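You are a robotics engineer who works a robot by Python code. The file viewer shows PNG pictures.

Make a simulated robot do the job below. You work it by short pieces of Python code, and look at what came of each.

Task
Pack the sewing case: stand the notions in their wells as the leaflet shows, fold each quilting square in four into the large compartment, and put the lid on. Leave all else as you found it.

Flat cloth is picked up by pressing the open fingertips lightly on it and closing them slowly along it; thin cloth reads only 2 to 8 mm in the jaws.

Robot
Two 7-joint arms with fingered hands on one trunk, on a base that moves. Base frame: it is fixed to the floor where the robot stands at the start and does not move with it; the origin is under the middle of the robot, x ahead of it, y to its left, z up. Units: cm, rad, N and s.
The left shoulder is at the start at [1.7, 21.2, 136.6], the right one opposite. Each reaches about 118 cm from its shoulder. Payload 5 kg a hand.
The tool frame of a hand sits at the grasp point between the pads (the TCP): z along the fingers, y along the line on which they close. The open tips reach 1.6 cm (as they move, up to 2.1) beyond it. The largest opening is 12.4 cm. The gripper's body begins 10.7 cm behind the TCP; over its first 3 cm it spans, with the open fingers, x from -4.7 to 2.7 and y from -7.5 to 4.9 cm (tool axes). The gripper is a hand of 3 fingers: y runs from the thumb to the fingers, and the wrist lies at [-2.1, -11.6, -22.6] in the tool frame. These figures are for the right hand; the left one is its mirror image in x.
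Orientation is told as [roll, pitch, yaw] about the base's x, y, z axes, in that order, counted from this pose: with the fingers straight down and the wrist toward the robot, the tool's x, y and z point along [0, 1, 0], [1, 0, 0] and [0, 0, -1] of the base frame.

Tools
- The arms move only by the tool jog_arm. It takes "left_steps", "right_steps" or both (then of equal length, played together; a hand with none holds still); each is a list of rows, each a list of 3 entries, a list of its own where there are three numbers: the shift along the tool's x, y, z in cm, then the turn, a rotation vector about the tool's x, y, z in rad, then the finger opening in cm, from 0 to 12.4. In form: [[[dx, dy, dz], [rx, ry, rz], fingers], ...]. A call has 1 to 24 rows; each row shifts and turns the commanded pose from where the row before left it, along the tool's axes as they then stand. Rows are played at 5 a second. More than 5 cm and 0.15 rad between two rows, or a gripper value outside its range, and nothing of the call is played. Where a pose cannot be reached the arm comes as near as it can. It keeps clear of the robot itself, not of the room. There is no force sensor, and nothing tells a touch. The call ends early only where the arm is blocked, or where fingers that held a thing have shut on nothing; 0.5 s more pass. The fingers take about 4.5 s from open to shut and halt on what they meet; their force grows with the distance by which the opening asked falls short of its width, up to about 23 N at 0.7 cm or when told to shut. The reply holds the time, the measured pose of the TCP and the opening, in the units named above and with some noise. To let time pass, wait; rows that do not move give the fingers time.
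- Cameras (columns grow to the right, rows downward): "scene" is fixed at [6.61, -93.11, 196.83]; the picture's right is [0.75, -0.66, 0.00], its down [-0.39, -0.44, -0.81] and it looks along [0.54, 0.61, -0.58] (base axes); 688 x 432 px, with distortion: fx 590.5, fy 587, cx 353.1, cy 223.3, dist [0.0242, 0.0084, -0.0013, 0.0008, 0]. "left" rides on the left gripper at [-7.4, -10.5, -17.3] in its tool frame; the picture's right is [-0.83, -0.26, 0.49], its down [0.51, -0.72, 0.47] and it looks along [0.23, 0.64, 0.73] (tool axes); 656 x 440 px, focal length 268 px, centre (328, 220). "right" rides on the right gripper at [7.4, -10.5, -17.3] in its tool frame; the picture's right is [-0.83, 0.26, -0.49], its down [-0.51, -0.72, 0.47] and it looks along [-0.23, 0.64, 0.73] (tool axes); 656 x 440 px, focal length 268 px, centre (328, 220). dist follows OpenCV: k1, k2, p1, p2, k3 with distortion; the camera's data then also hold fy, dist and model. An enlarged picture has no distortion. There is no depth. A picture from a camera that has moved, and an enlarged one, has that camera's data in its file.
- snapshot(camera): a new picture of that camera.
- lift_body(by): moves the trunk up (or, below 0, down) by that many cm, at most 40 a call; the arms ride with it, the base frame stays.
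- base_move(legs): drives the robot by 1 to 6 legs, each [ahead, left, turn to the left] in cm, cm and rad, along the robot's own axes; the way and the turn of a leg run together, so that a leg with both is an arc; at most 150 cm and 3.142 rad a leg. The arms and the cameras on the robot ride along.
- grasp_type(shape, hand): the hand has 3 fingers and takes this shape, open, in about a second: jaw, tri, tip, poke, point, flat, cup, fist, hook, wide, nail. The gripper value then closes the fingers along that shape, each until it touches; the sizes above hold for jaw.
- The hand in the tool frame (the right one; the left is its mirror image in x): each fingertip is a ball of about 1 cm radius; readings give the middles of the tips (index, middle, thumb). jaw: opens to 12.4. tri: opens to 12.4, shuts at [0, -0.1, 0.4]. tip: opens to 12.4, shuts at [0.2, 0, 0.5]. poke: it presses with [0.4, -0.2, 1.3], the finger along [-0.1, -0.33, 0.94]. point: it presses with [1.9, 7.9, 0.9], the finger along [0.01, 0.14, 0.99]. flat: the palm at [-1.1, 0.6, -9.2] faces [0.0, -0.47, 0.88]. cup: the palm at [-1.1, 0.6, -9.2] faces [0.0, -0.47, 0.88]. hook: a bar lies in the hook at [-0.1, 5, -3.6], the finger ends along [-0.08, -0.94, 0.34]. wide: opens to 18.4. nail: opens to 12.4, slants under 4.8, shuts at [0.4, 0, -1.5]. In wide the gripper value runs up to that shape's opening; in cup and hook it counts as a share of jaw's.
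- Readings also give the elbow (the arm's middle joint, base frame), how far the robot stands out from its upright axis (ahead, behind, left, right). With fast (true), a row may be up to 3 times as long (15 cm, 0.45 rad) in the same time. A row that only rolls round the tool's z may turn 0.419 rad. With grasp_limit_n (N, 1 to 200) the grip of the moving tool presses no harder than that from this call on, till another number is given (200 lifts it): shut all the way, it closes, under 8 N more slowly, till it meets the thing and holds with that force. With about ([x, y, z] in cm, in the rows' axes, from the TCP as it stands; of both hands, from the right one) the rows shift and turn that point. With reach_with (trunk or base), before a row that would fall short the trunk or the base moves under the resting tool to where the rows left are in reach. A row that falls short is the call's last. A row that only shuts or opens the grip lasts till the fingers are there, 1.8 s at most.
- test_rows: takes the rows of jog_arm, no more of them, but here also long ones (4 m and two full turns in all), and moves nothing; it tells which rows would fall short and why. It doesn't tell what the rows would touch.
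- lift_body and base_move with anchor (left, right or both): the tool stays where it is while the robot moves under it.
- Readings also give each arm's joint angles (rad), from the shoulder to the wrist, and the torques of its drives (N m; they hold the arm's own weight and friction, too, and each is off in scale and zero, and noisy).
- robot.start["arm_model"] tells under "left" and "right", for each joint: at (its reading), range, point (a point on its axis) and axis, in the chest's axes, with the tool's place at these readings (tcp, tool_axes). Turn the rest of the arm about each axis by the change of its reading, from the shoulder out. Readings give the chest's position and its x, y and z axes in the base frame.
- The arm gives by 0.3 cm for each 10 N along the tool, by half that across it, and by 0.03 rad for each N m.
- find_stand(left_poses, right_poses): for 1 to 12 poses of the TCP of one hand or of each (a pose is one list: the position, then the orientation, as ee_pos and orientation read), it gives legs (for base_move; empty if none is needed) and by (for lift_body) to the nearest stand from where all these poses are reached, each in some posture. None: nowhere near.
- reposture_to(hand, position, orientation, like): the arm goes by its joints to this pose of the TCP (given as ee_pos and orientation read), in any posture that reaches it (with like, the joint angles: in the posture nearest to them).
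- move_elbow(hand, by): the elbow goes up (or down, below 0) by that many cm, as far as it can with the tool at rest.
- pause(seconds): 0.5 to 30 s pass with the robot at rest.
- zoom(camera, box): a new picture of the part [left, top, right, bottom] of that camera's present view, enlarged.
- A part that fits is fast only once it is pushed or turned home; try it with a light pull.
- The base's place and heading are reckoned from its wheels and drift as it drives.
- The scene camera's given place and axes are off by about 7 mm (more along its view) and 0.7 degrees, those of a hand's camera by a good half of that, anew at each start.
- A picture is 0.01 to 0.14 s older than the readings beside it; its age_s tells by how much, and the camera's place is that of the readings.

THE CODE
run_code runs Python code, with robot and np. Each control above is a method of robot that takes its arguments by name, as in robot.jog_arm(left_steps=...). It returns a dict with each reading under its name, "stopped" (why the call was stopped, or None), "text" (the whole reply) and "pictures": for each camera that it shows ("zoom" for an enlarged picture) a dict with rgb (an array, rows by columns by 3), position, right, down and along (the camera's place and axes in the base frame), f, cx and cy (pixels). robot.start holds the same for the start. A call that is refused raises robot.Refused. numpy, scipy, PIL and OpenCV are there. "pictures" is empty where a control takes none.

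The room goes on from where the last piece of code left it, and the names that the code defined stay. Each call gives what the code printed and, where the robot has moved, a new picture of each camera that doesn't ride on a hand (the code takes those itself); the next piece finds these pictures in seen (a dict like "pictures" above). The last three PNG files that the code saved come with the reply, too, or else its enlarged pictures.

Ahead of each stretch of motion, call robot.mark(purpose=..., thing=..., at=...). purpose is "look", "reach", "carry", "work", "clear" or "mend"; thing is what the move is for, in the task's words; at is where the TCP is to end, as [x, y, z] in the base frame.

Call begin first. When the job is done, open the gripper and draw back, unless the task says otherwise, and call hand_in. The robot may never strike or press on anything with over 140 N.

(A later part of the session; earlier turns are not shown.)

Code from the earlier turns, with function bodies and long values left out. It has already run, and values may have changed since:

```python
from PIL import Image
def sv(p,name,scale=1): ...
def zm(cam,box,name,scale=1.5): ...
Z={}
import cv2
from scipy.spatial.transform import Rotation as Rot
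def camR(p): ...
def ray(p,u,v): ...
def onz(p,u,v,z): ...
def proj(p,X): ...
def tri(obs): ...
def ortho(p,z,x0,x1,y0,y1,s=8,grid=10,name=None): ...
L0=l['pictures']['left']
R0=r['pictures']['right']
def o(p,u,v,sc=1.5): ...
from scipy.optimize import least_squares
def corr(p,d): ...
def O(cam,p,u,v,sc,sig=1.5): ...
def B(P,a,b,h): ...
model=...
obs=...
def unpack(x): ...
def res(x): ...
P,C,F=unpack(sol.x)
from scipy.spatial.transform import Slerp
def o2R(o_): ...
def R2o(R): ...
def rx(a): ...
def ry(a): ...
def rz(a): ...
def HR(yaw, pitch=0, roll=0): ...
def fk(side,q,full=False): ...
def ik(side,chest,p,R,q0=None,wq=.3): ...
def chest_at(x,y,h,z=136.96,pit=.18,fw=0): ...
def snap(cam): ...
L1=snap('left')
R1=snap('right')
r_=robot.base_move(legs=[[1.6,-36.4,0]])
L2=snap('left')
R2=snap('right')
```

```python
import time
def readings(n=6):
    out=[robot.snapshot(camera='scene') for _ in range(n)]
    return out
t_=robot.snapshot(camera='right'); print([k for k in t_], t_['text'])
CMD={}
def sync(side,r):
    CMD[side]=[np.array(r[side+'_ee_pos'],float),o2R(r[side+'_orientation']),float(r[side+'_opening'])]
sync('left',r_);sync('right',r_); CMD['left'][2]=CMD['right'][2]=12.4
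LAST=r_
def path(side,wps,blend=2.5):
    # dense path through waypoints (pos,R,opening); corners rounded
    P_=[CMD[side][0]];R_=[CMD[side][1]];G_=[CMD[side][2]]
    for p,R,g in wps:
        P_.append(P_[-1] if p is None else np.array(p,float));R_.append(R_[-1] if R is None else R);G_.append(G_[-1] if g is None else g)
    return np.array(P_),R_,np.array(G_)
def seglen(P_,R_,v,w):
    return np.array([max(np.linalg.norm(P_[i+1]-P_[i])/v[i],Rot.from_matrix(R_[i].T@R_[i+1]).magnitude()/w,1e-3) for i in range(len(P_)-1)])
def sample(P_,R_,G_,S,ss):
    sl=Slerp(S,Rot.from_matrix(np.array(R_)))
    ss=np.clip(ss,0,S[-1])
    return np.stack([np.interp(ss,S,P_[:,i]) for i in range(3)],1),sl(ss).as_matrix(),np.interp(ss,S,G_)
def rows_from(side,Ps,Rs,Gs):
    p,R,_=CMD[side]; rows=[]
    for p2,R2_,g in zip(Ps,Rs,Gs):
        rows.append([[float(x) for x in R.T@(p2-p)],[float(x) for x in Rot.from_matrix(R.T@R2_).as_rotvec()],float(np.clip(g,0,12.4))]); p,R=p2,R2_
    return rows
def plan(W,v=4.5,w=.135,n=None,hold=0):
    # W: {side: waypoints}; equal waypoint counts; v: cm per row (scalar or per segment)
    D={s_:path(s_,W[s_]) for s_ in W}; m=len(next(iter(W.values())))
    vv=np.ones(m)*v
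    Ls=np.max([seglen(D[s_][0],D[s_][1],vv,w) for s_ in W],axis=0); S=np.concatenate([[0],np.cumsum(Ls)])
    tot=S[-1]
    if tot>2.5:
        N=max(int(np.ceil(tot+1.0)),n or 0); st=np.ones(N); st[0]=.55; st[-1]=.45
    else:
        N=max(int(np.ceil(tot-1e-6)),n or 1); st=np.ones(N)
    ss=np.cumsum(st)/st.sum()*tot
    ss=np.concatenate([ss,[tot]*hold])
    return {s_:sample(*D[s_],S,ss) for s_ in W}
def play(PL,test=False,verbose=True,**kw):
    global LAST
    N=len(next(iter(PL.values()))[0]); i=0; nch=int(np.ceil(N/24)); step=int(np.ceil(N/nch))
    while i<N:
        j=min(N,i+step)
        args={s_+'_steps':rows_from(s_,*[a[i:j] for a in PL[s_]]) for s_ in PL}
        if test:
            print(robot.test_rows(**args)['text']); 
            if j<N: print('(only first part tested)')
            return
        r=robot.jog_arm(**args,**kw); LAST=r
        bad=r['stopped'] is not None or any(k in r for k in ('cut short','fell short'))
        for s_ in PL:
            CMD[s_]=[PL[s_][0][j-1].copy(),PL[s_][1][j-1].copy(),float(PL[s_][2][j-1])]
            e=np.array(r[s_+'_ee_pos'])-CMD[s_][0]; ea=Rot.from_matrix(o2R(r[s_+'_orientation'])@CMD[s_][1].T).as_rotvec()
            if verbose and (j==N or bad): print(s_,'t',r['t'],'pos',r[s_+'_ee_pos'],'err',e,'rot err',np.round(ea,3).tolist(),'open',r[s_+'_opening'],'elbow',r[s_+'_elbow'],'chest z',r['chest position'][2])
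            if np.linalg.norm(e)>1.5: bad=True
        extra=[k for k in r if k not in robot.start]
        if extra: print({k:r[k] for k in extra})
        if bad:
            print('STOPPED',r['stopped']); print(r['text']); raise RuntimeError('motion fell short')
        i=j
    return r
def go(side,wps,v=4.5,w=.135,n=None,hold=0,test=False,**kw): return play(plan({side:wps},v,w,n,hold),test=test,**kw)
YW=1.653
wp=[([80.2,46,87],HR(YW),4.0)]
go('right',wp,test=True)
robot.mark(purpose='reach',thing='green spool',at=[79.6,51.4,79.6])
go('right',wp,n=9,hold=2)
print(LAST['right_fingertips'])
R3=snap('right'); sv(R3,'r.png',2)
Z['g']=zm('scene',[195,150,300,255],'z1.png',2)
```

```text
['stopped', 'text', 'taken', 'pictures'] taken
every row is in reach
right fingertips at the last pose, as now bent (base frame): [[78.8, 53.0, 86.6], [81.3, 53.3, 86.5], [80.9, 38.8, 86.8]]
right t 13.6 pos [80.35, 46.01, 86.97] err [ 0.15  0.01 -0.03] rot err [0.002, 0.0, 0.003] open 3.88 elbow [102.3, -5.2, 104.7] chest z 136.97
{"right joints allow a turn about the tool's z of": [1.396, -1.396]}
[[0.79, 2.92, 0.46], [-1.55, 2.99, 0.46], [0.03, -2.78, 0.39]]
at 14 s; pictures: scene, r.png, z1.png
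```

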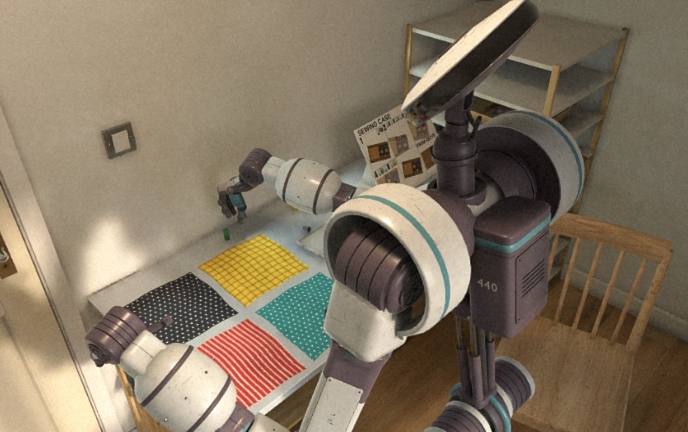

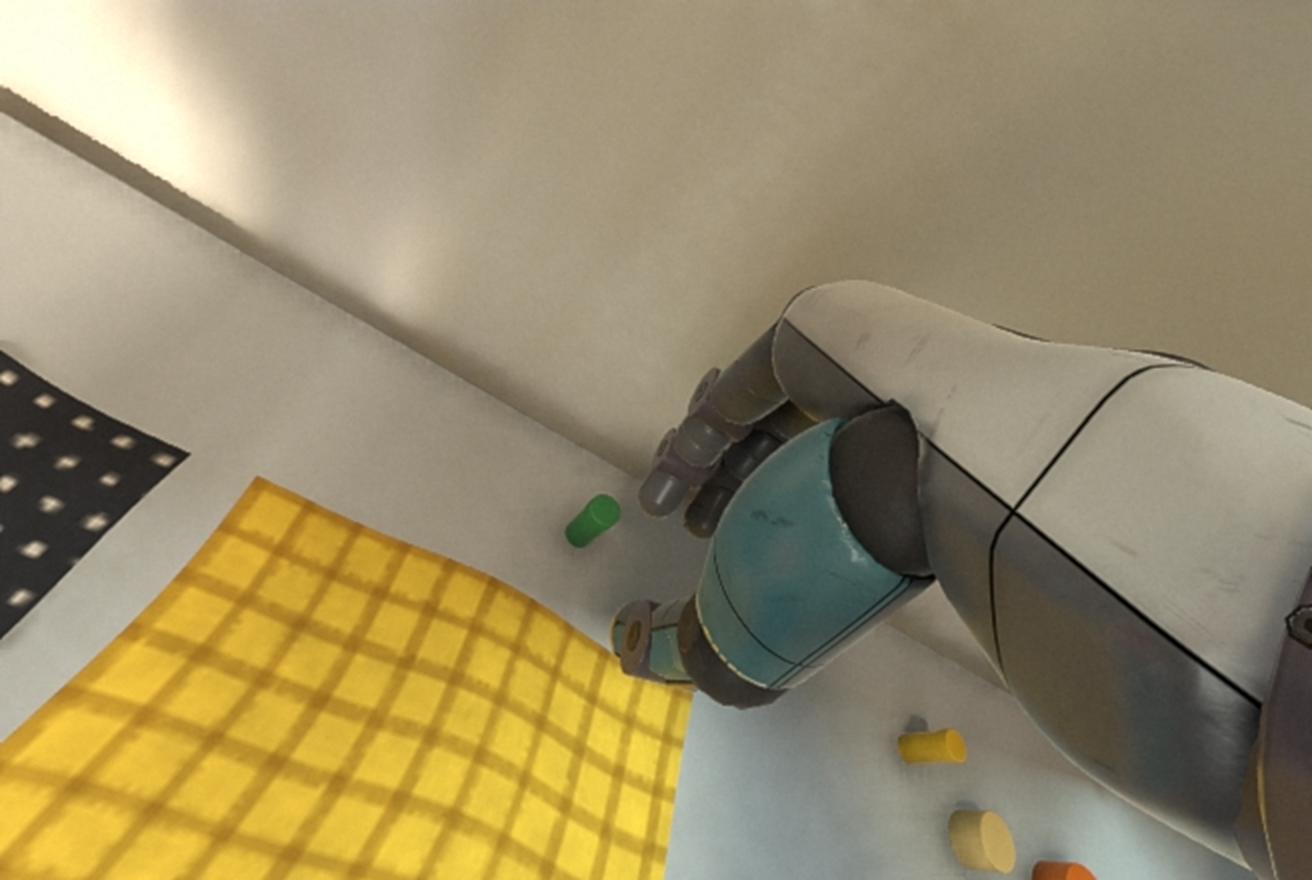

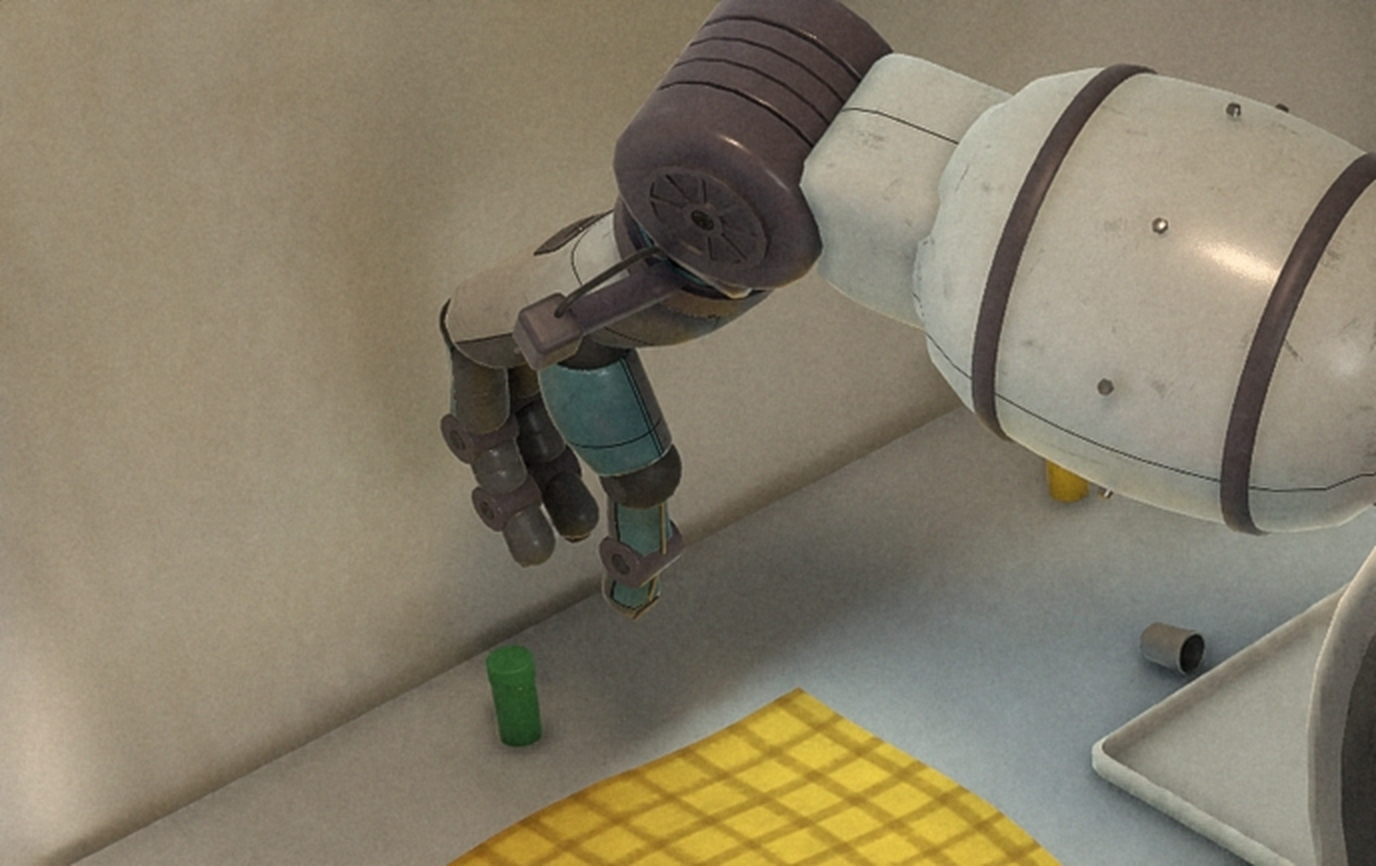

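```python
def draw(p,pts=(),circs=(),balls=(),lines=(),sc=2,name='z1.png',col=(255,0,255)):
    im=cv2.resize(np.asarray(p['rgb']).astype('uint8'),None,fx=sc,fy=sc,interpolation=cv2.INTER_CUBIC)
    T_=lambda uv:(uv+.5)*sc-.5
    def poly(X,closed,c_=col):
        uv=T_(proj(p,X))
        if np.abs(uv).max()<9000: cv2.polylines(im,[np.round(uv*16).astype(np.int32)],closed,c_,1,cv2.LINE_AA,4)
    for X in pts:
        u,v=T_(proj(p,X)[0])
        if abs(u)<9000 and abs(v)<9000: cv2.drawMarker(im,(int(round(u)),int(round(v))),col,cv2.MARKER_CROSS,9,1)
    a=np.linspace(0,2*np.pi,48,endpoint=False)
    for c_ in circs:
        X,r=c_[0],c_[1]; Rm=c_[2] if len(c_)>2 else np.eye(3)
        poly(np.array(X)+r*np.stack([np.cos(a),np.sin(a),0*a],1)@Rm.T,True)
    for X,r in balls:
        d=np.array(X)-p['position']; d/=np.linalg.norm(d); e1=np.cross(d,[0,0,1.]); e1/=np.linalg.norm(e1); e2=np.cross(d,e1)
        poly(np.array(X)+r*(np.outer(np.cos(a),e1)+np.outer(np.sin(a),e2)),True,(0,255,255))
    for X in lines: poly(np.array(X),False)
    Image.fromarray(im).save(name)
def tips(side,r=None):
    r=r or LAST; return np.array(r[side+'_ee_pos'])+np.array(r[side+'_fingertips'])@o2R(r[side+'_orientation']).T
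def zoom(cam,box): return robot.zoom(camera=cam,box=[int(b) for b in box])['pictures']['zoom']
Z['r3']=zoom('right',[260,225,400,360]); RD3=LAST
draw(Z['r3'],balls=[(x,1) for x in tips('right')],name='z1.png')
Z['s3']=zoom('scene',[205,190,275,245])
draw(corr(Z['s3'],C['s']),balls=[(x,1) for x in tips('right')],name='z2.png')
Z['s3c']=zoom('scene',[100,220,350,420]); sv(Z['s3c'],'z3.png',2)
print(np.array([snap('right')['position'] for i in range(5)]))
```

```text
[[ 73.87  34.82 104.27]
 [ 73.87  34.82 104.27]
 [ 73.87  34.82 104.27]
 [ 73.87  34.82 104.27]
 [ 73.87  34.82 104.27]]
at 14 s; pictures: z1.png, z2.png, z3.png
```

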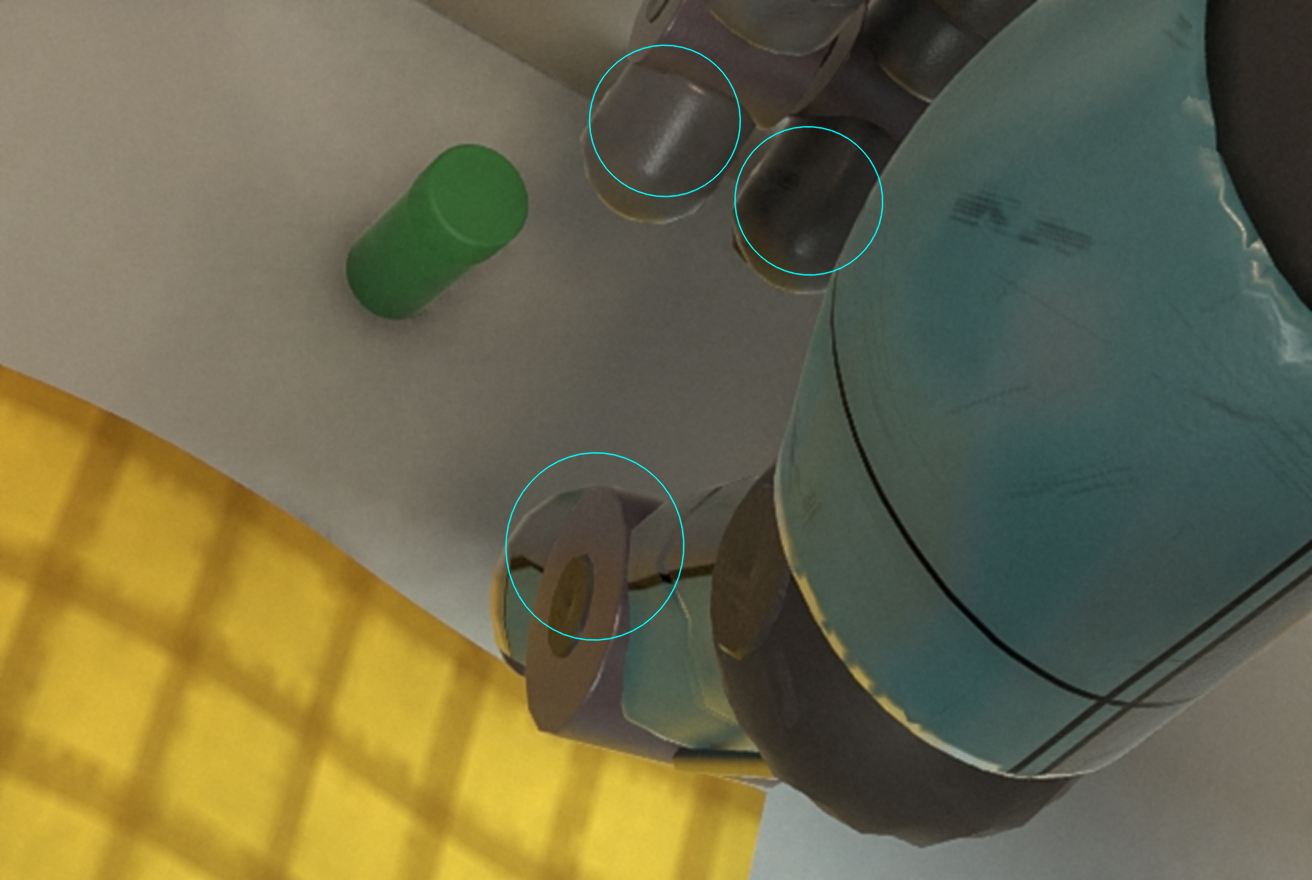

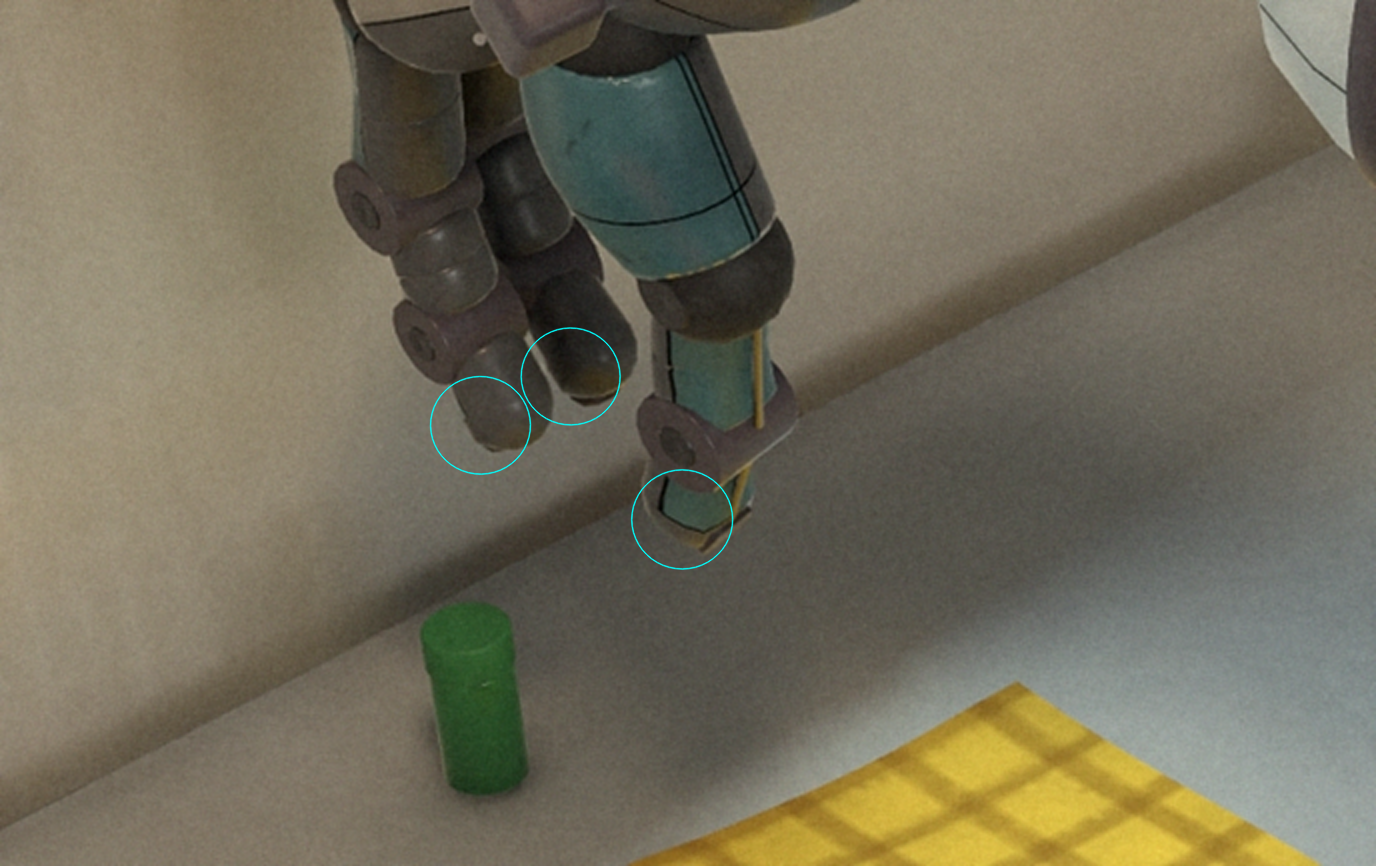

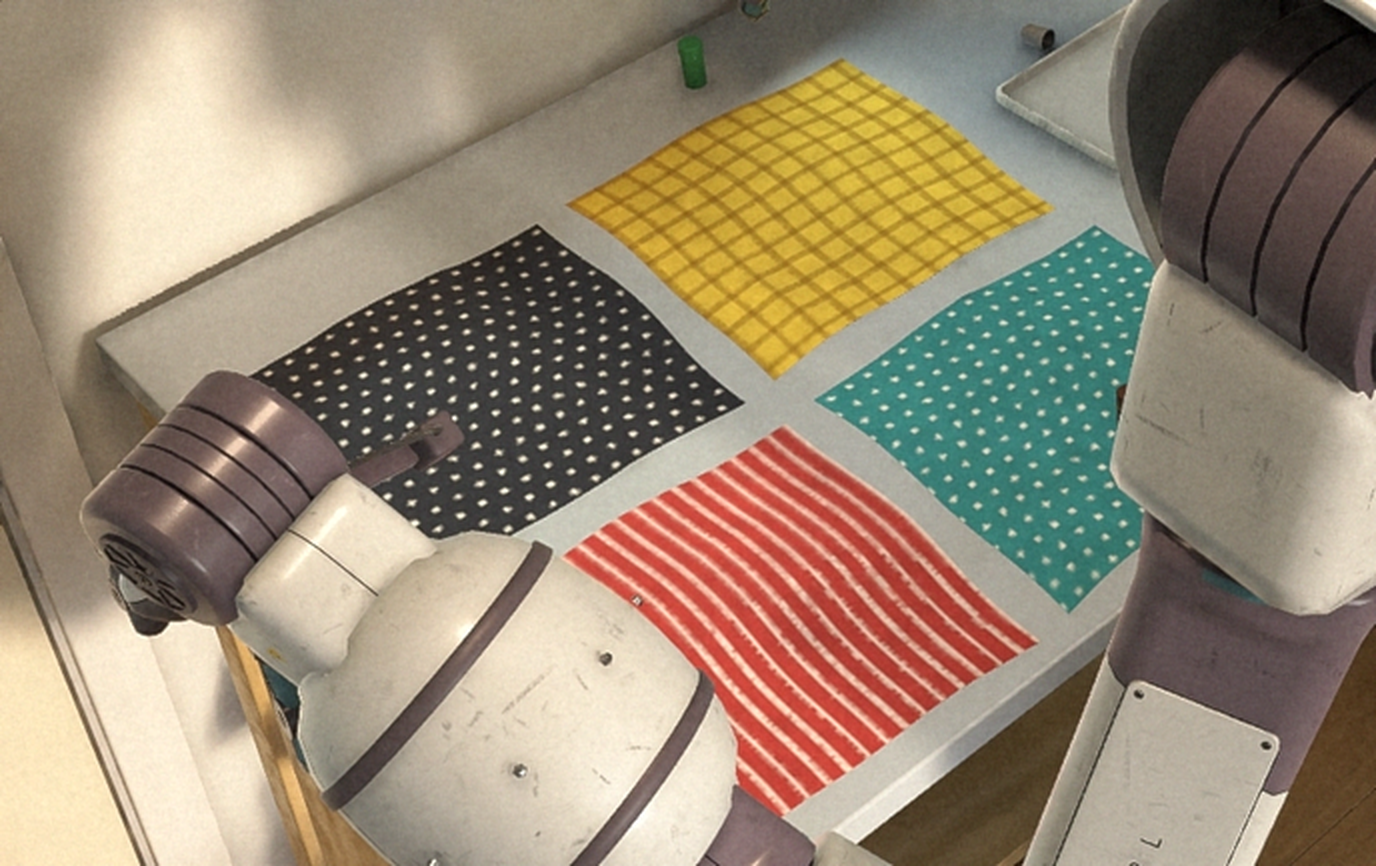

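```python
# nominal mounts from readings
def mount(side,pairs):
    ts=[];Rs=[]
    for p,r in pairs:
        Rt=o2R(r[side+'_orientation']); ts.append(Rt.T@(np.array(p['position'])-r[side+'_ee_pos'])); Rs.append(Rt.T@camR(p))
    print(np.array(ts)); return np.mean(ts,0),Rot.from_matrix(np.array(Rs)).mean().as_matrix()
MR=mount('right',[(R0,robot.start),(R2,r_),(R3,RD3)]); ML=mount('left',[(L0,robot.start),(L2,r_)])
print(MR,ML)
for nm,box in [('r3a',[60,195,200,290]),('r3b',[400,340,560,440])]:
    Z[nm]=zoom('right',box)
sv(Z['r3a'],'z1.png',2); sv(Z['r3b'],'z2.png',2); sv(R2,'z3.png',2)
```

```text
[[  7.31 -10.53 -17.32]
 [  7.43 -10.54 -17.32]
 [  7.41 -10.56 -17.32]]
[[ -7.38 -10.55 -17.29]
 [ -7.27 -10.46 -17.3 ]]
(array([  7.38, -10.55, -17.32]), array([[-0.83, -0.51, -0.23],
       [ 0.26, -0.72,  0.64],
       [-0.49,  0.47,  0.73]])) (array([ -7.33, -10.51, -17.3 ]), array([[-0.83,  0.51,  0.23],
       [-0.26, -0.72,  0.64],
       [ 0.49,  0.47,  0.73]]))
at 14 s; pictures: z1.png, z2.png, z3.png
```

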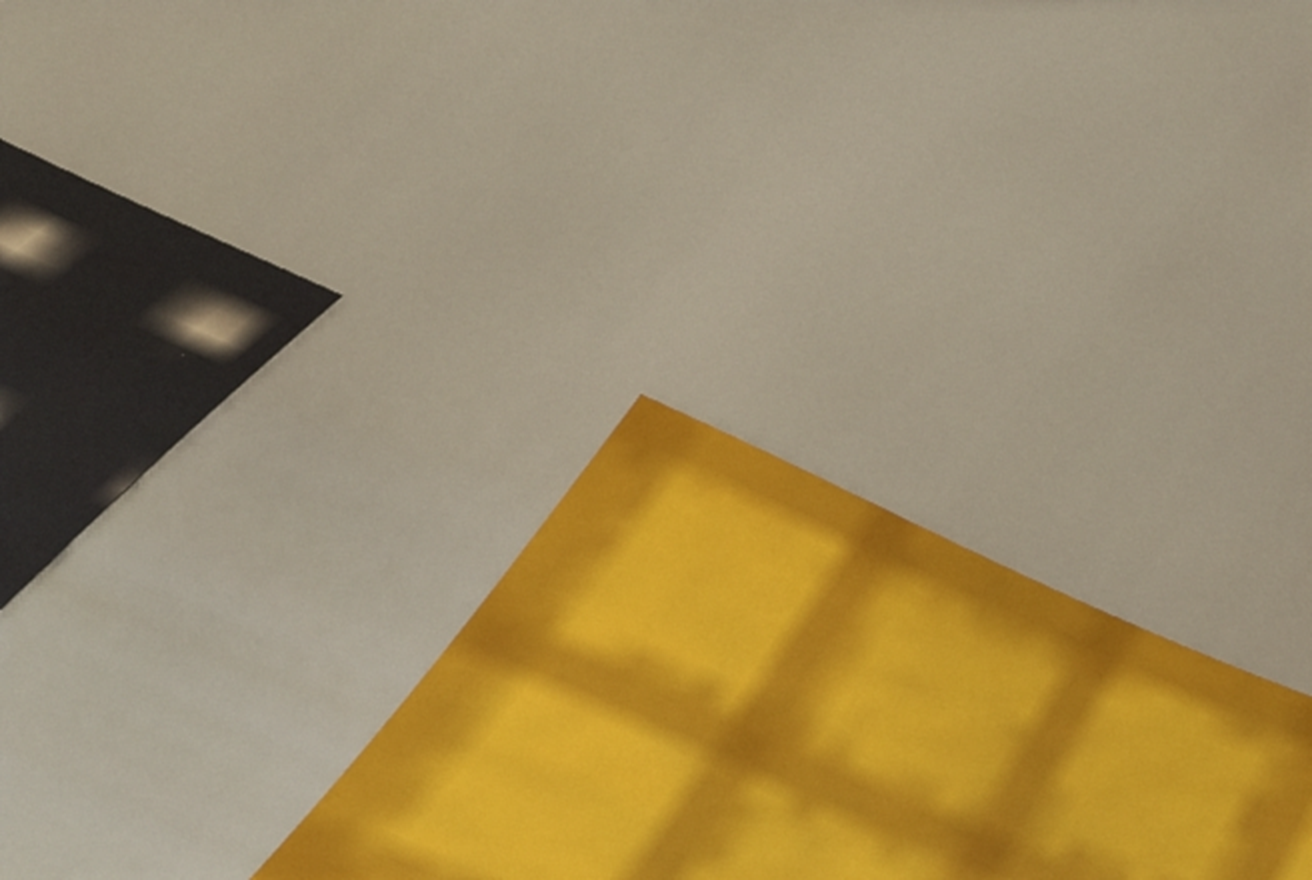

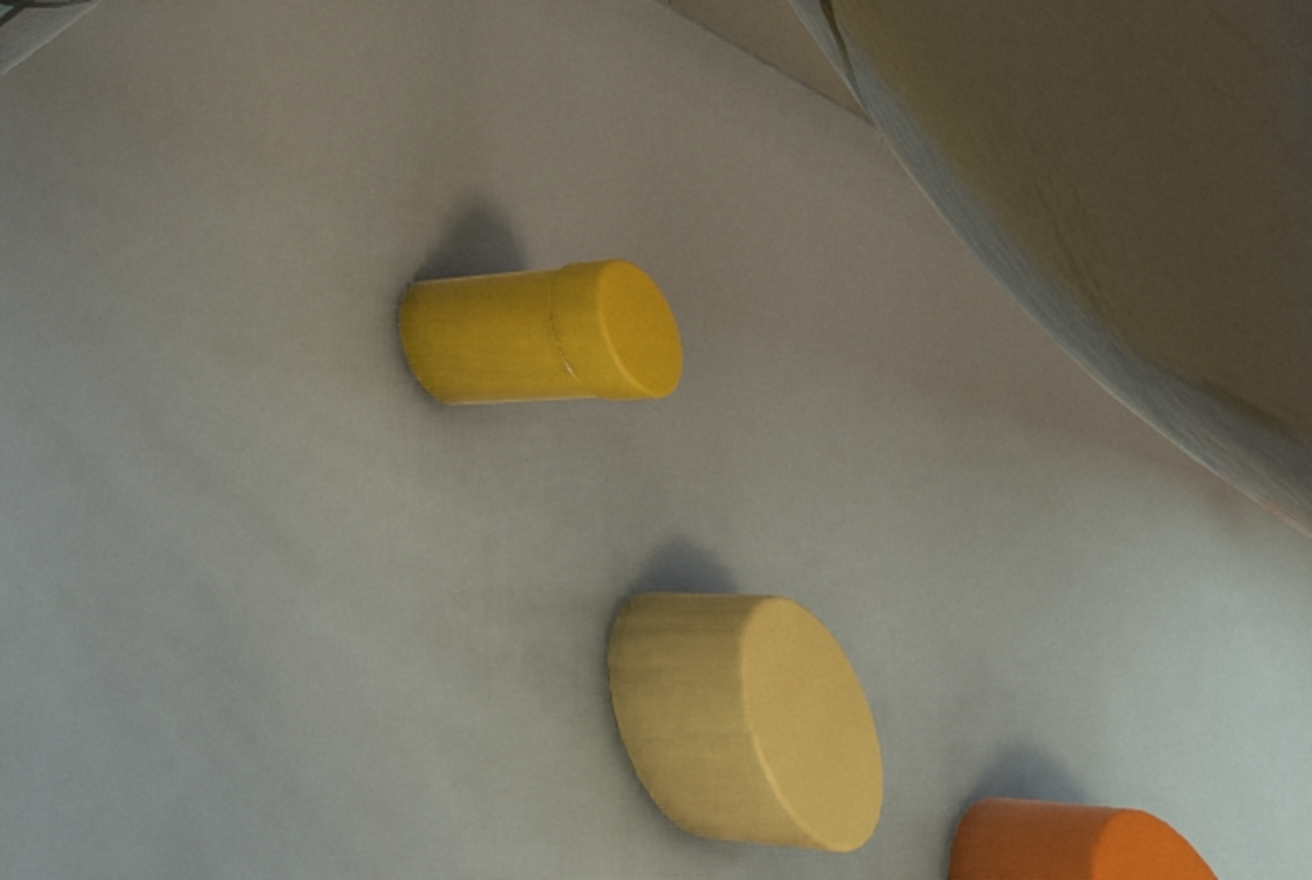

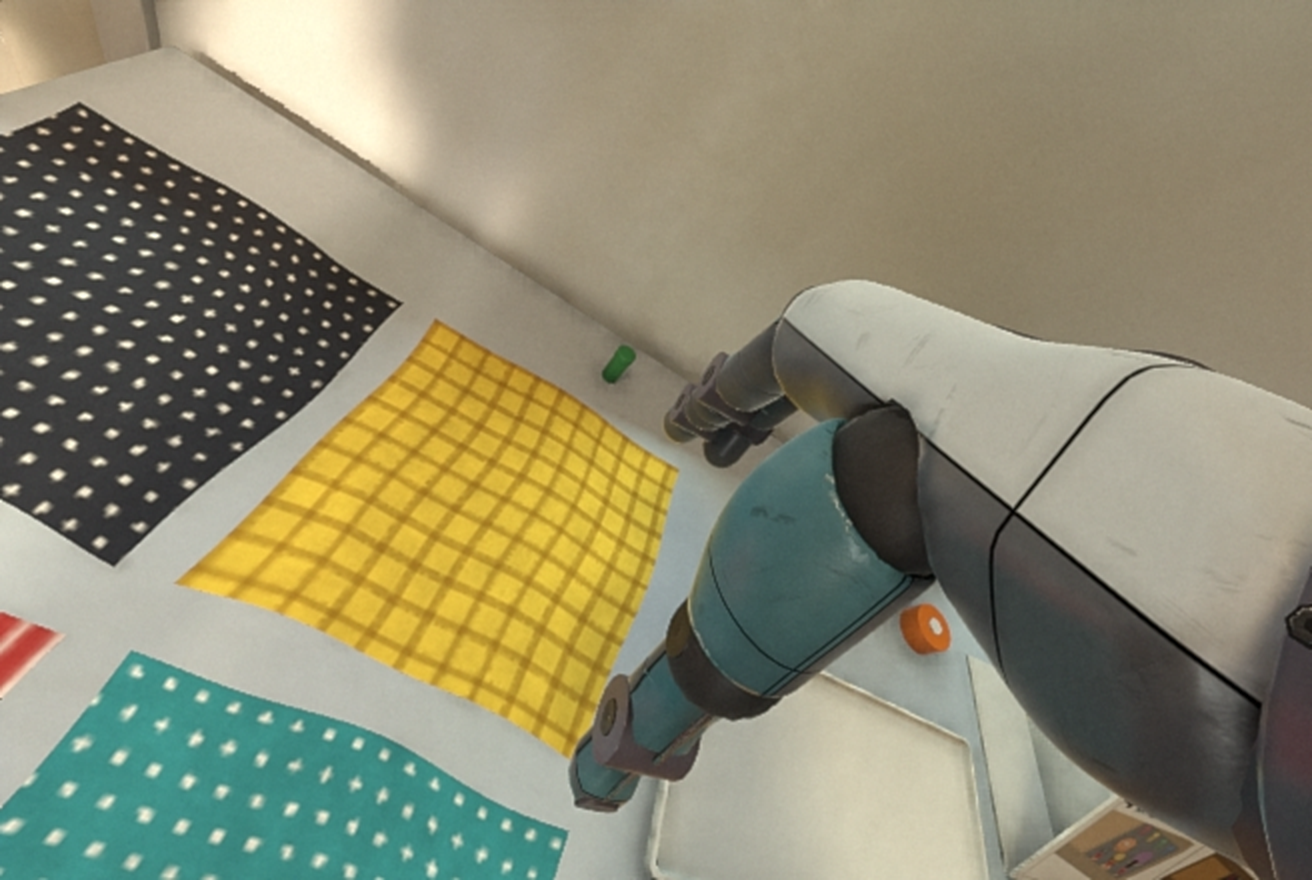

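```python
MOUNT={'r':(np.array([7.4,-10.53,-17.31]),MR[1]),'l':(np.array([-7.4,-10.53,-17.31]),ML[1])}
def toolpose(p,cam):
    t,Rm=MOUNT[cam]; Rt=camR(p)@Rm.T; return np.array(p['position'])-Rt@t,Rt
OBS=[(k,o_+(0,)) for k,o_ in obs]      # (name,(cam,p,u,v,sig,epoch))
def add(name,cam,p,u,v,sc=2,sig=1.0): OBS.append((name,O(cam,p,u,v,sc,sig)+(0 if cam=='s' else 1,)))
TIPOBS=[]  # (cam,p,u,v,sig,Xtool,viewpic) fingertip seen by camera
def addtip(cam,p,u,v,Xt,handpic=None,hcam='r',sc=2,sig=1.5): TIPOBS.append((O(cam,p,u,v,sc,sig),np.array(Xt,float),handpic or p,hcam))
add('kBR','r',Z['r3a'],342,296);add('yBL','r',Z['r3a'],641,394);add('yel_top','r',Z['r3b'],640,328);add('wax_top','r',Z['r3b'],812,724);add('grn_top','r',Z['r3'],477,196)
for nm,u,v in [('kBL',80,102),('kBR',403,303),('yBL',435,319),('kFR',115,566),('yFL',176,582),('rBR',64,634),('tBL',132,650),('tBR',569,831),('yBR',679,470),('tape_btn',936,627),('grn_top',627,354)]: add(nm,'r',R2,u,v,2,.5)
for nm,u,v in [('kBR',538,225),('yBL',568,204),('yBR',841,59),('yFR',1053,208),('yFL',777,379),('kFR',745,402),('rBR',784,426),('tBL',816,400),('tBR',1094,226),('tFL',1069,613),('rFR',1038,644)]: add(nm,'s',Z['s3c'],u,v,2,.7)
add('grn_top','s',Z['s3'],467,629,2,1.5); add('yBR','s',Z['s3'],1018,682,2,1.5)
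for nm,u,v in [('kBL',563,167),('kBR',746,46),('kFR',947,137),('kFL',656,296),('rBL',684,318),('yBL',766,31),('yFL',977,114)]: add(nm,'l',L2,u,v,1.5,.7)
for nm,u,v in [('kBL',121,273),('kFL',262,427),('rBL',296,446)]: add(nm,'s',Z['d'],u,v,1.5,.8)
ft=RD3['right_fingertips']
addtip('r',Z['r3'],658,146,ft[0],sig=2);addtip('r',Z['r3'],805,220,ft[1],sig=2);addtip('r',Z['r3'],583,578,ft[2],sig=3)
addtip('s',Z['s3'],502,401,ft[0],Z['r3'],sig=2);addtip('s',Z['s3'],588,351,ft[1],Z['r3'],sig=2);addtip('s',Z['s3'],698,496,ft[2],Z['r3'],sig=3)
FLAT=['tFR','tBR','tFL','tBL','rFR','rBR','rBL','kBR','kBL','kFR','kFL','yBL','yBR','yFR','yFL']
def vkey(cam,p): return (cam,)+tuple(np.round(p['position'],2))
CAL={'s':np.zeros(6),'r':np.zeros(6),'l':np.zeros(6),'e':np.zeros(3)}; VE={}
EXTRA=[]
def fix(cam,p,ep=1,cal=None,ve=None):
    cal=cal or CAL
    pos=np.array(p['position'],float);R=camR(p); d=cal[cam]
    pos=pos+R@d[:3]; R=R@Rot.from_rotvec(d[3:]).as_matrix()
    if ve is not None:
        R=Rot.from_rotvec(ve[3:]).as_matrix()@R; pos=pos+ve[:3]
    if ep==0 or cam=='s':
        e=cal['e']; Q=rz(e[2]); c0=np.array([90,20,0.]); pos=Q@(pos-c0)+c0+[e[0],e[1],0]; R=Q@R
    q=dict(p); q['position']=pos; q['right'],q['down'],q['along']=R.T; return q
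def BA(show=True):
    global P,F,CAL,VE
    names=sorted({k for k,_ in OBS if k not in model})
    for k in names:
        if k not in F:
            oo=[(fix(o_[0],o_[1],o_[5]),o_[2],o_[3]) for kk,o_ in OBS if kk==k]
            F[k]=tri(oo)[0] if len(oo)>1 else onz(*oo[0],P['zt'])
    vks=sorted({vkey(o_[0],o_[1]) for _,o_ in OBS if o_[0]!='s'}); keys=list(P)
    groups={}
    for k,o_ in OBS: groups.setdefault(id(o_[1]),[]).append((k,o_))
    def unpack(x):
        P_=dict(zip(keys,x[:len(keys)])); i=len(keys)
        cal={'s':x[i:i+6],'r':x[i+6:i+12],'l':x[i+12:i+18],'e':x[i+18:i+21]}; i+=21
        ve={k:x[i+6*j:i+6*j+6] for j,k in enumerate(vks)}; i+=6*len(vks)
        return P_,cal,ve,{k:x[i+3*j:i+3*j+3] for j,k in enumerate(names)}
    lab=[]
    def res(x):
        P_,cal,ve,F_=unpack(x); r_=[]; lab.clear()
        for g in groups.values():
            cam,p,_,_,_,ep=g[0][1]; q=fix(cam,p,ep,cal,ve.get(vkey(cam,p)))
            X=np.array([model[k](P_) if k in model else F_[k] for k,_ in g]); uv=np.array([o_[2:4] for _,o_ in g]); sg=np.array([o_[4] for _,o_ in g])
            r_+=list(((proj(q,X)-uv)/sg[:,None]).ravel()); [lab.extend([(k,cam)]*2) for k,_ in g]
        for (cam,p,u,v,sg),Xt,hp,hc in TIPOBS:
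            tp,Rt=toolpose(hp,hc); X=tp+Rt@Xt
            if cam!=hc: X=X+ve.get(vkey(hc,hp),np.zeros(6))[:3]
            r_+=list((proj(fix(cam,p,1,cal),X)[0]-[u,v])/sg); lab.extend([('tip',cam)]*2)
        r_+=list(cal['s'][:3]/[.5,.5,1.])+list(cal['s'][3:]/.008)+list(cal['e']/[1.5,1.5,.015])
        for cc in 'rl': r_+=list(cal[cc][:3]/[.25,.25,.5])+list(cal[cc][3:]/.005)
        for k in vks: r_+=list(ve[k][:3]/.15)+list(ve[k][3:]/.002)
        for k in FLAT: r_.append((F_[k][2]-P_['zt']-.12)/.1)
        for f in EXTRA: r_+=list(f(P_,F_))
        return np.array(r_)
    x0=np.concatenate([list(P.values()),CAL['s'],CAL['r'],CAL['l'],CAL['e']]+[VE.get(k,np.zeros(6)) for k in vks]+[F[k] for k in names])
    sol=least_squares(res,x0,loss='soft_l1',x_scale='jac',max_nfev=25)
    P,CAL,VE,F2=unpack(sol.x); F.update(F2); rr=res(sol.x)
    if show:
        print({k:round(float(v),3) for k,v in P.items()})
        for k in 'srl': print(k,CAL[k][:3],np.degrees(CAL[k][3:]))
        print('e',CAL['e'][:2],np.degrees(CAL['e'][2]))
        for k in vks: print(k[0],np.array(k[1:]),VE[k][:3],np.degrees(VE[k][3:]))
        print('rms',np.sqrt(np.mean(rr**2)),[(lab[i],round(float(rr[i]),1)) for i in range(len(lab)) if abs(rr[i])>2])
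t0=time.time();BA();print(time.time()-t0)
for k in F: print(k,F[k],round(F[k][2]-P['zt'],2))
```

```text
{'zt': 75.926, 'bx': 96.534, 'by': -6.563, 'ba': 0.087, 'L': 35.73, 'W': 20.854, 'H': 5.482, 'zf': 1.344, 'fl': 0.566, 't': 0.537, 'dx': 17.18, 'dh': 3.858, 'w_sy': 17.283, 'w_bx': 32.648, 'w_p': 4.074, 'w_my': 11.472, 'w_px': 30.593, 'w_tx': 22.181, 'w_fy': 4.509, 'w_nx': 32.209, 'w_wx': 26.695, 'w_hx': 21.364}
s [0.32 0.75 0.33] [-0.36  0.13 -0.11]
r [ 0.04 -0.16  0.24] [0.12 0.27 0.41]
l [ 0.02  0.15 -0.41] [-0.08  0.11 -0.42]
e [-0.05 -0.1 ] 0.14969555935446027
l [ 33.69  -6.14 109.84] [-0.07 -0.23  0.07] [ 0.03 -0.11  0.01]
l [ 41.83  40.58 109.86] [-0.08 -0.07 -0.01] [-0.01  0.07  0.08]
r [ 57.75  -4.48 113.31] [-0.07 -0.05  0.08] [-0.08 -0.12 -0.04]
r [ 73.87  34.82 104.27] [0.26 0.09 0.22] [ 0.09  0.04 -0.14]
r [ 77.13  13.56 113.31] [0.14 0.17 0.07] [ 0.09 -0.1  -0.26]
rms 5.068975701310933 [(('kFL', 's'), 3.8), (('kFL', 's'), -5.4), (('rBL', 's'), -3.0), (('kBR', 'r'), -14.0), (('yBL', 'r'), 3.1), (('kFL', 'l'), 7.7), (('rBL', 'l'), 9.9), (('tip', 'r'), -2.2)]
9.430622816085815
blu_top [140.82   9.75  79.55] 3.62
chair1 [158.63 -16.95  87.45] 11.52
chair2 [171.17 -51.58  87.26] 11.33
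grn_top [79.26 51.23 79.78] 3.86
kBR [61.63 44.04 76.08] 0.16
knob [164.29  12.99  79.  ] 3.08
lidBL [144.05  17.94  76.64] 0.72
lidFL [150.11  -1.92  76.59] 0.66
lidFR [184.51   7.99  76.57] 0.64
ndl_top [80.5   0.09 79.72] 3.79
rFR [65.34 -9.93 75.99] 0.06
red_top [90.04 -2.19 79.79] 3.87
tBL [66.8  16.1  76.02] 0.1
tBR [91.97 17.84 75.94] 0.01
tFL [68.17 -9.34 76.03] 0.1
tFR [93.29 -7.71 76.01] 0.09
tape_btn [120.74  46.82  78.37] 2.44
wax_top [112.09  47.49  78.11] 2.18
yBL [64.4  44.82 76.05] 0.12
yBR [89.48 46.42 76.03] 0.11
yFR [90.72 21.25 76.05] 0.13
yel_top [106.64  50.84  79.63] 3.7
kBL [36.52 42.6  76.07] 0.14
kFL [36.66 11.3  83.04] 7.11
kFR [63.16 18.83 76.05] 0.12
rBL [37.75  9.36 81.3 ] 5.38
rBR [64.   15.49 75.93] 0.0
yFL [65.82 19.48 76.01] 0.08
at 14 s; pictures: none, as the robot has not moved
```

```python
for k in ['kFL','rBL']:
    o_=[o_ for kk,o_ in OBS if kk==k and o_[0]=='l'][0]; F[k]=onz(fix('l',o_[1]),o_[2],o_[3],76.05)
BA()
for k in F: print(k,F[k],round(F[k][2]-P['zt'],2))
def FX(cam,p): return fix(cam,p,1,None,VE.get(vkey(cam,p)))
draw(FX('r',Z['r3a']),pts=[F['kBR'],F['yBL']],name='z1.png')
draw(FX('r',R3),pts=list(F.values()),name='z2.png')
```

```text
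{'zt': 75.648, 'bx': 96.458, 'by': -6.653, 'ba': 0.093, 'L': 35.812, 'W': 20.892, 'H': 5.518, 'zf': 1.393, 'fl': 0.603, 't': 0.558, 'dx': 17.215, 'dh': 3.903, 'w_sy': 17.284, 'w_bx': 32.7, 'w_p': 4.083, 'w_my': 11.465, 'w_px': 30.634, 'w_tx': 22.207, 'w_fy': 4.489, 'w_nx': 32.248, 'w_wx': 26.725, 'w_hx': 21.377}
s [0.37 0.86 0.41] [-0.33  0.15 -0.04]
r [-0.11 -0.22  0.32] [0.12 0.48 0.4 ]
l [-0.07  0.05 -0.37] [-0.32  0.07 -0.19]
e [-0.49 -0.3 ] 0.45285245054879136
l [ 33.69  -6.14 109.84] [-0.01 -0.04  0.04] [-0.03 -0.02  0.01]
l [ 41.83  40.58 109.86] [ 0.01  0.01 -0.02] [ 0.   -0.    0.02]
r [ 57.75  -4.48 113.31] [-0.03  0.01  0.04] [-0.03 -0.04 -0.02]
r [ 73.87  34.82 104.27] [-0.01  0.    0.02] [-0.02  0.03  0.  ]
r [ 77.13  13.56 113.31] [ 0.02  0.04 -0.05] [ 0.01 -0.01 -0.05]
rms 0.4339790546410425 []
blu_top [140.69   9.85  79.35] 3.7
chair1 [158.58 -16.82  87.31] 11.67
chair2 [171.14 -51.45  87.17] 11.52
grn_top [78.93 51.17 79.57] 3.92
kBR [61.46 44.13 75.73] 0.08
knob [164.16  13.19  78.81] 3.17
lidBL [143.89  18.07  76.44] 0.79
lidFL [150.    -1.81  76.43] 0.78
lidFR [184.37   8.24  76.41] 0.76
ndl_top [80.35 -0.06 79.5 ] 3.85
rFR [ 65.22 -10.15  75.74] 0.09
red_top [89.92 -2.31 79.57] 3.92
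tBL [66.58 16.   75.74] 0.1
tBR [91.77 17.79 75.67] 0.02
tFL [68.06 -9.54 75.77] 0.12
tFR [93.21 -7.82 75.76] 0.11
tape_btn [120.51  46.92  78.16] 2.51
wax_top [111.71  47.48  77.97] 2.32
yBL [64.06 44.73 75.8 ] 0.15
yBR [89.21 46.43 75.78] 0.13
yFR [90.52 21.19 75.79] 0.14
yel_top [106.3   50.84  79.44] 3.79
kBL [36.24 42.47 75.81] 0.16
kFL [37.69 17.05 75.77] 0.13
kFR [62.93 18.75 75.79] 0.14
rBL [38.8  13.48 75.76] 0.11
rBR [63.8  15.39 75.68] 0.03
yFL [65.58 19.42 75.75] 0.1
at 14 s; pictures: z1.png, z2.png
```

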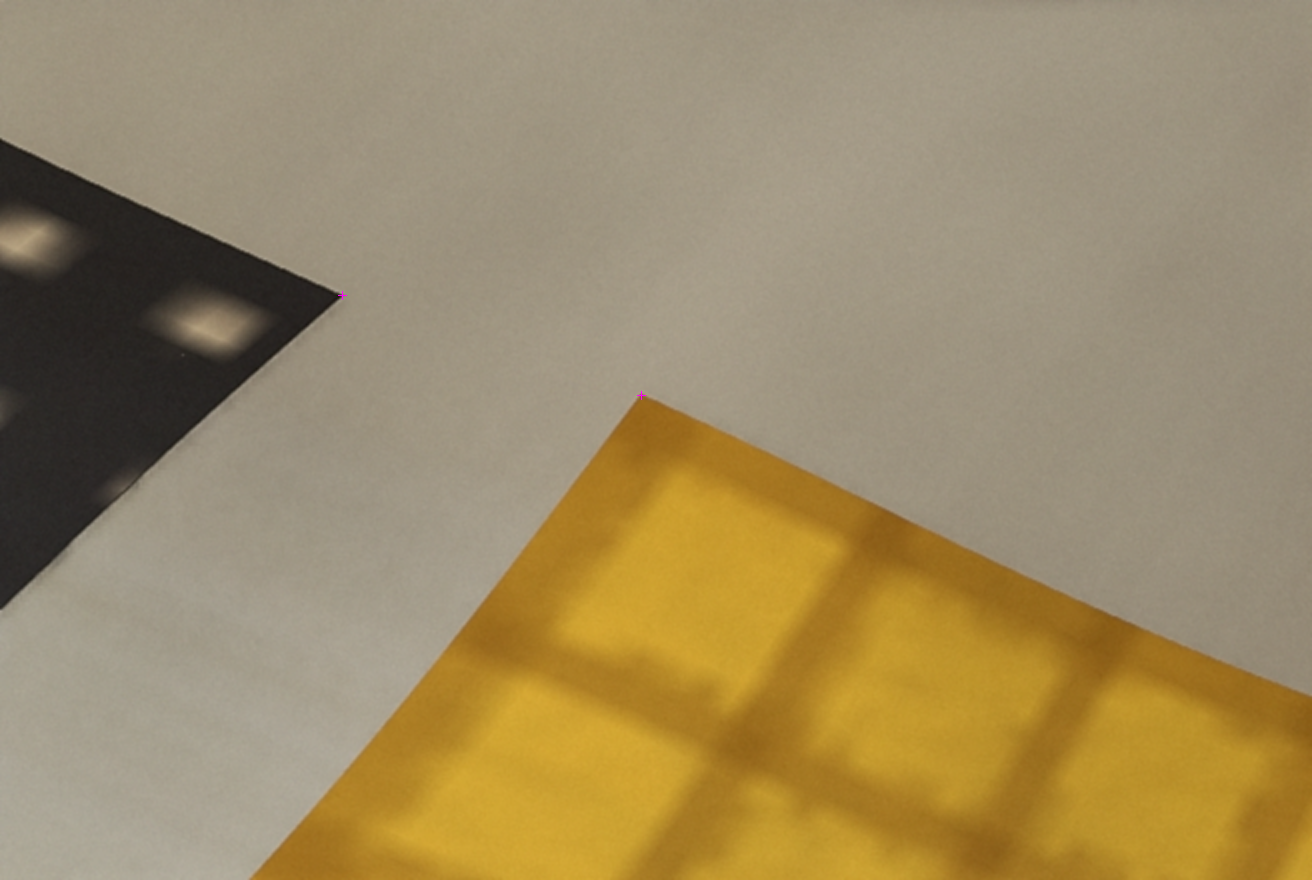

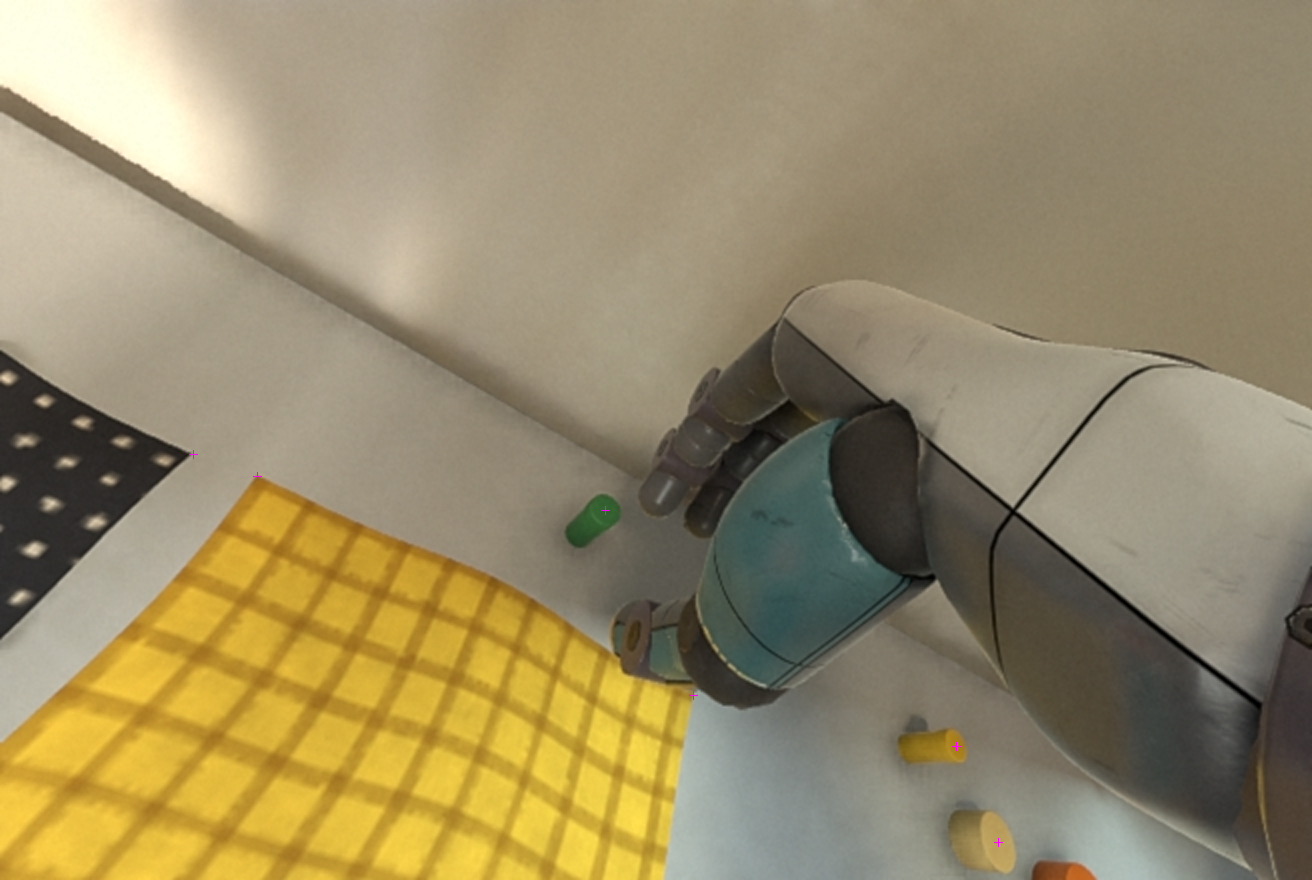

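```python
ZT=P['zt']
def tcp_for(X,R,off): return np.array(X,float)-R@np.array(off,float)
Rg=HR(YW); top=F['grn_top'].copy()
SP_OFF=[-0.36,0.25,-0.1]
g=tcp_for(top,Rg,SP_OFF); print(g)
go('right',[(g+[0,-.3,3],Rg,3.6),(g,Rg,3.4)],v=[3,1.5])
def zat(cam,X,half=60,c=None):
    s_=snap(cam); c=c or cam[0]; u,v=proj(fix(c,s_),X)[0]
    h,w_=s_['rgb'].shape[:2]; hw=half*w_/h
    u=np.clip(u,hw,w_-hw); v=np.clip(v,half,h-half)
    return zoom(cam,[u-hw,v-half,u+hw,v+half])
def cyl(top,h,r,R=np.eye(3),r2=None): return [(np.array(top),r,R),(np.array(top)-R[:,2]*h,r2 or r,R)]
def tipsc(p,side='right',r=None):
    tp,Rt=toolpose(p,side[0]); return tp+np.array((r or LAST)[side+'_fingertips'])@Rt.T
z=zat('right',top-[0,0,1.5],42); Z['g4']=z
draw(fix('r',z),circs=cyl(top,3.9,.88,r2=.82),balls=[(x,1) for x in tipsc(z)],name='z1.png')
zs=zat('scene',top,30); draw(fix('s',zs),circs=cyl(top,3.9,.88,r2=.82),balls=[(x,1) for x in tipsc(z)],name='z2.png')
print(LAST['right_fingertips'], toolpose(z,'r')[0])
```

```text
[78.59 50.89 79.47]
right t 15.2 pos [78.7, 50.95, 79.55] err [0.11 0.06 0.08] rot err [0.003, 0.0, 0.003] open 3.42 elbow [96.29, -1.78, 108.89] chest z 136.98
{"right joints allow a turn about the tool's z of": [0.698, -0.524]}
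[[0.74, 2.64, 0.55], [-1.47, 2.66, 0.52], [-0.05, -2.78, 0.42]] [78.66 50.94 79.57]
at 15 s; pictures: scene, z1.png, z2.png
```

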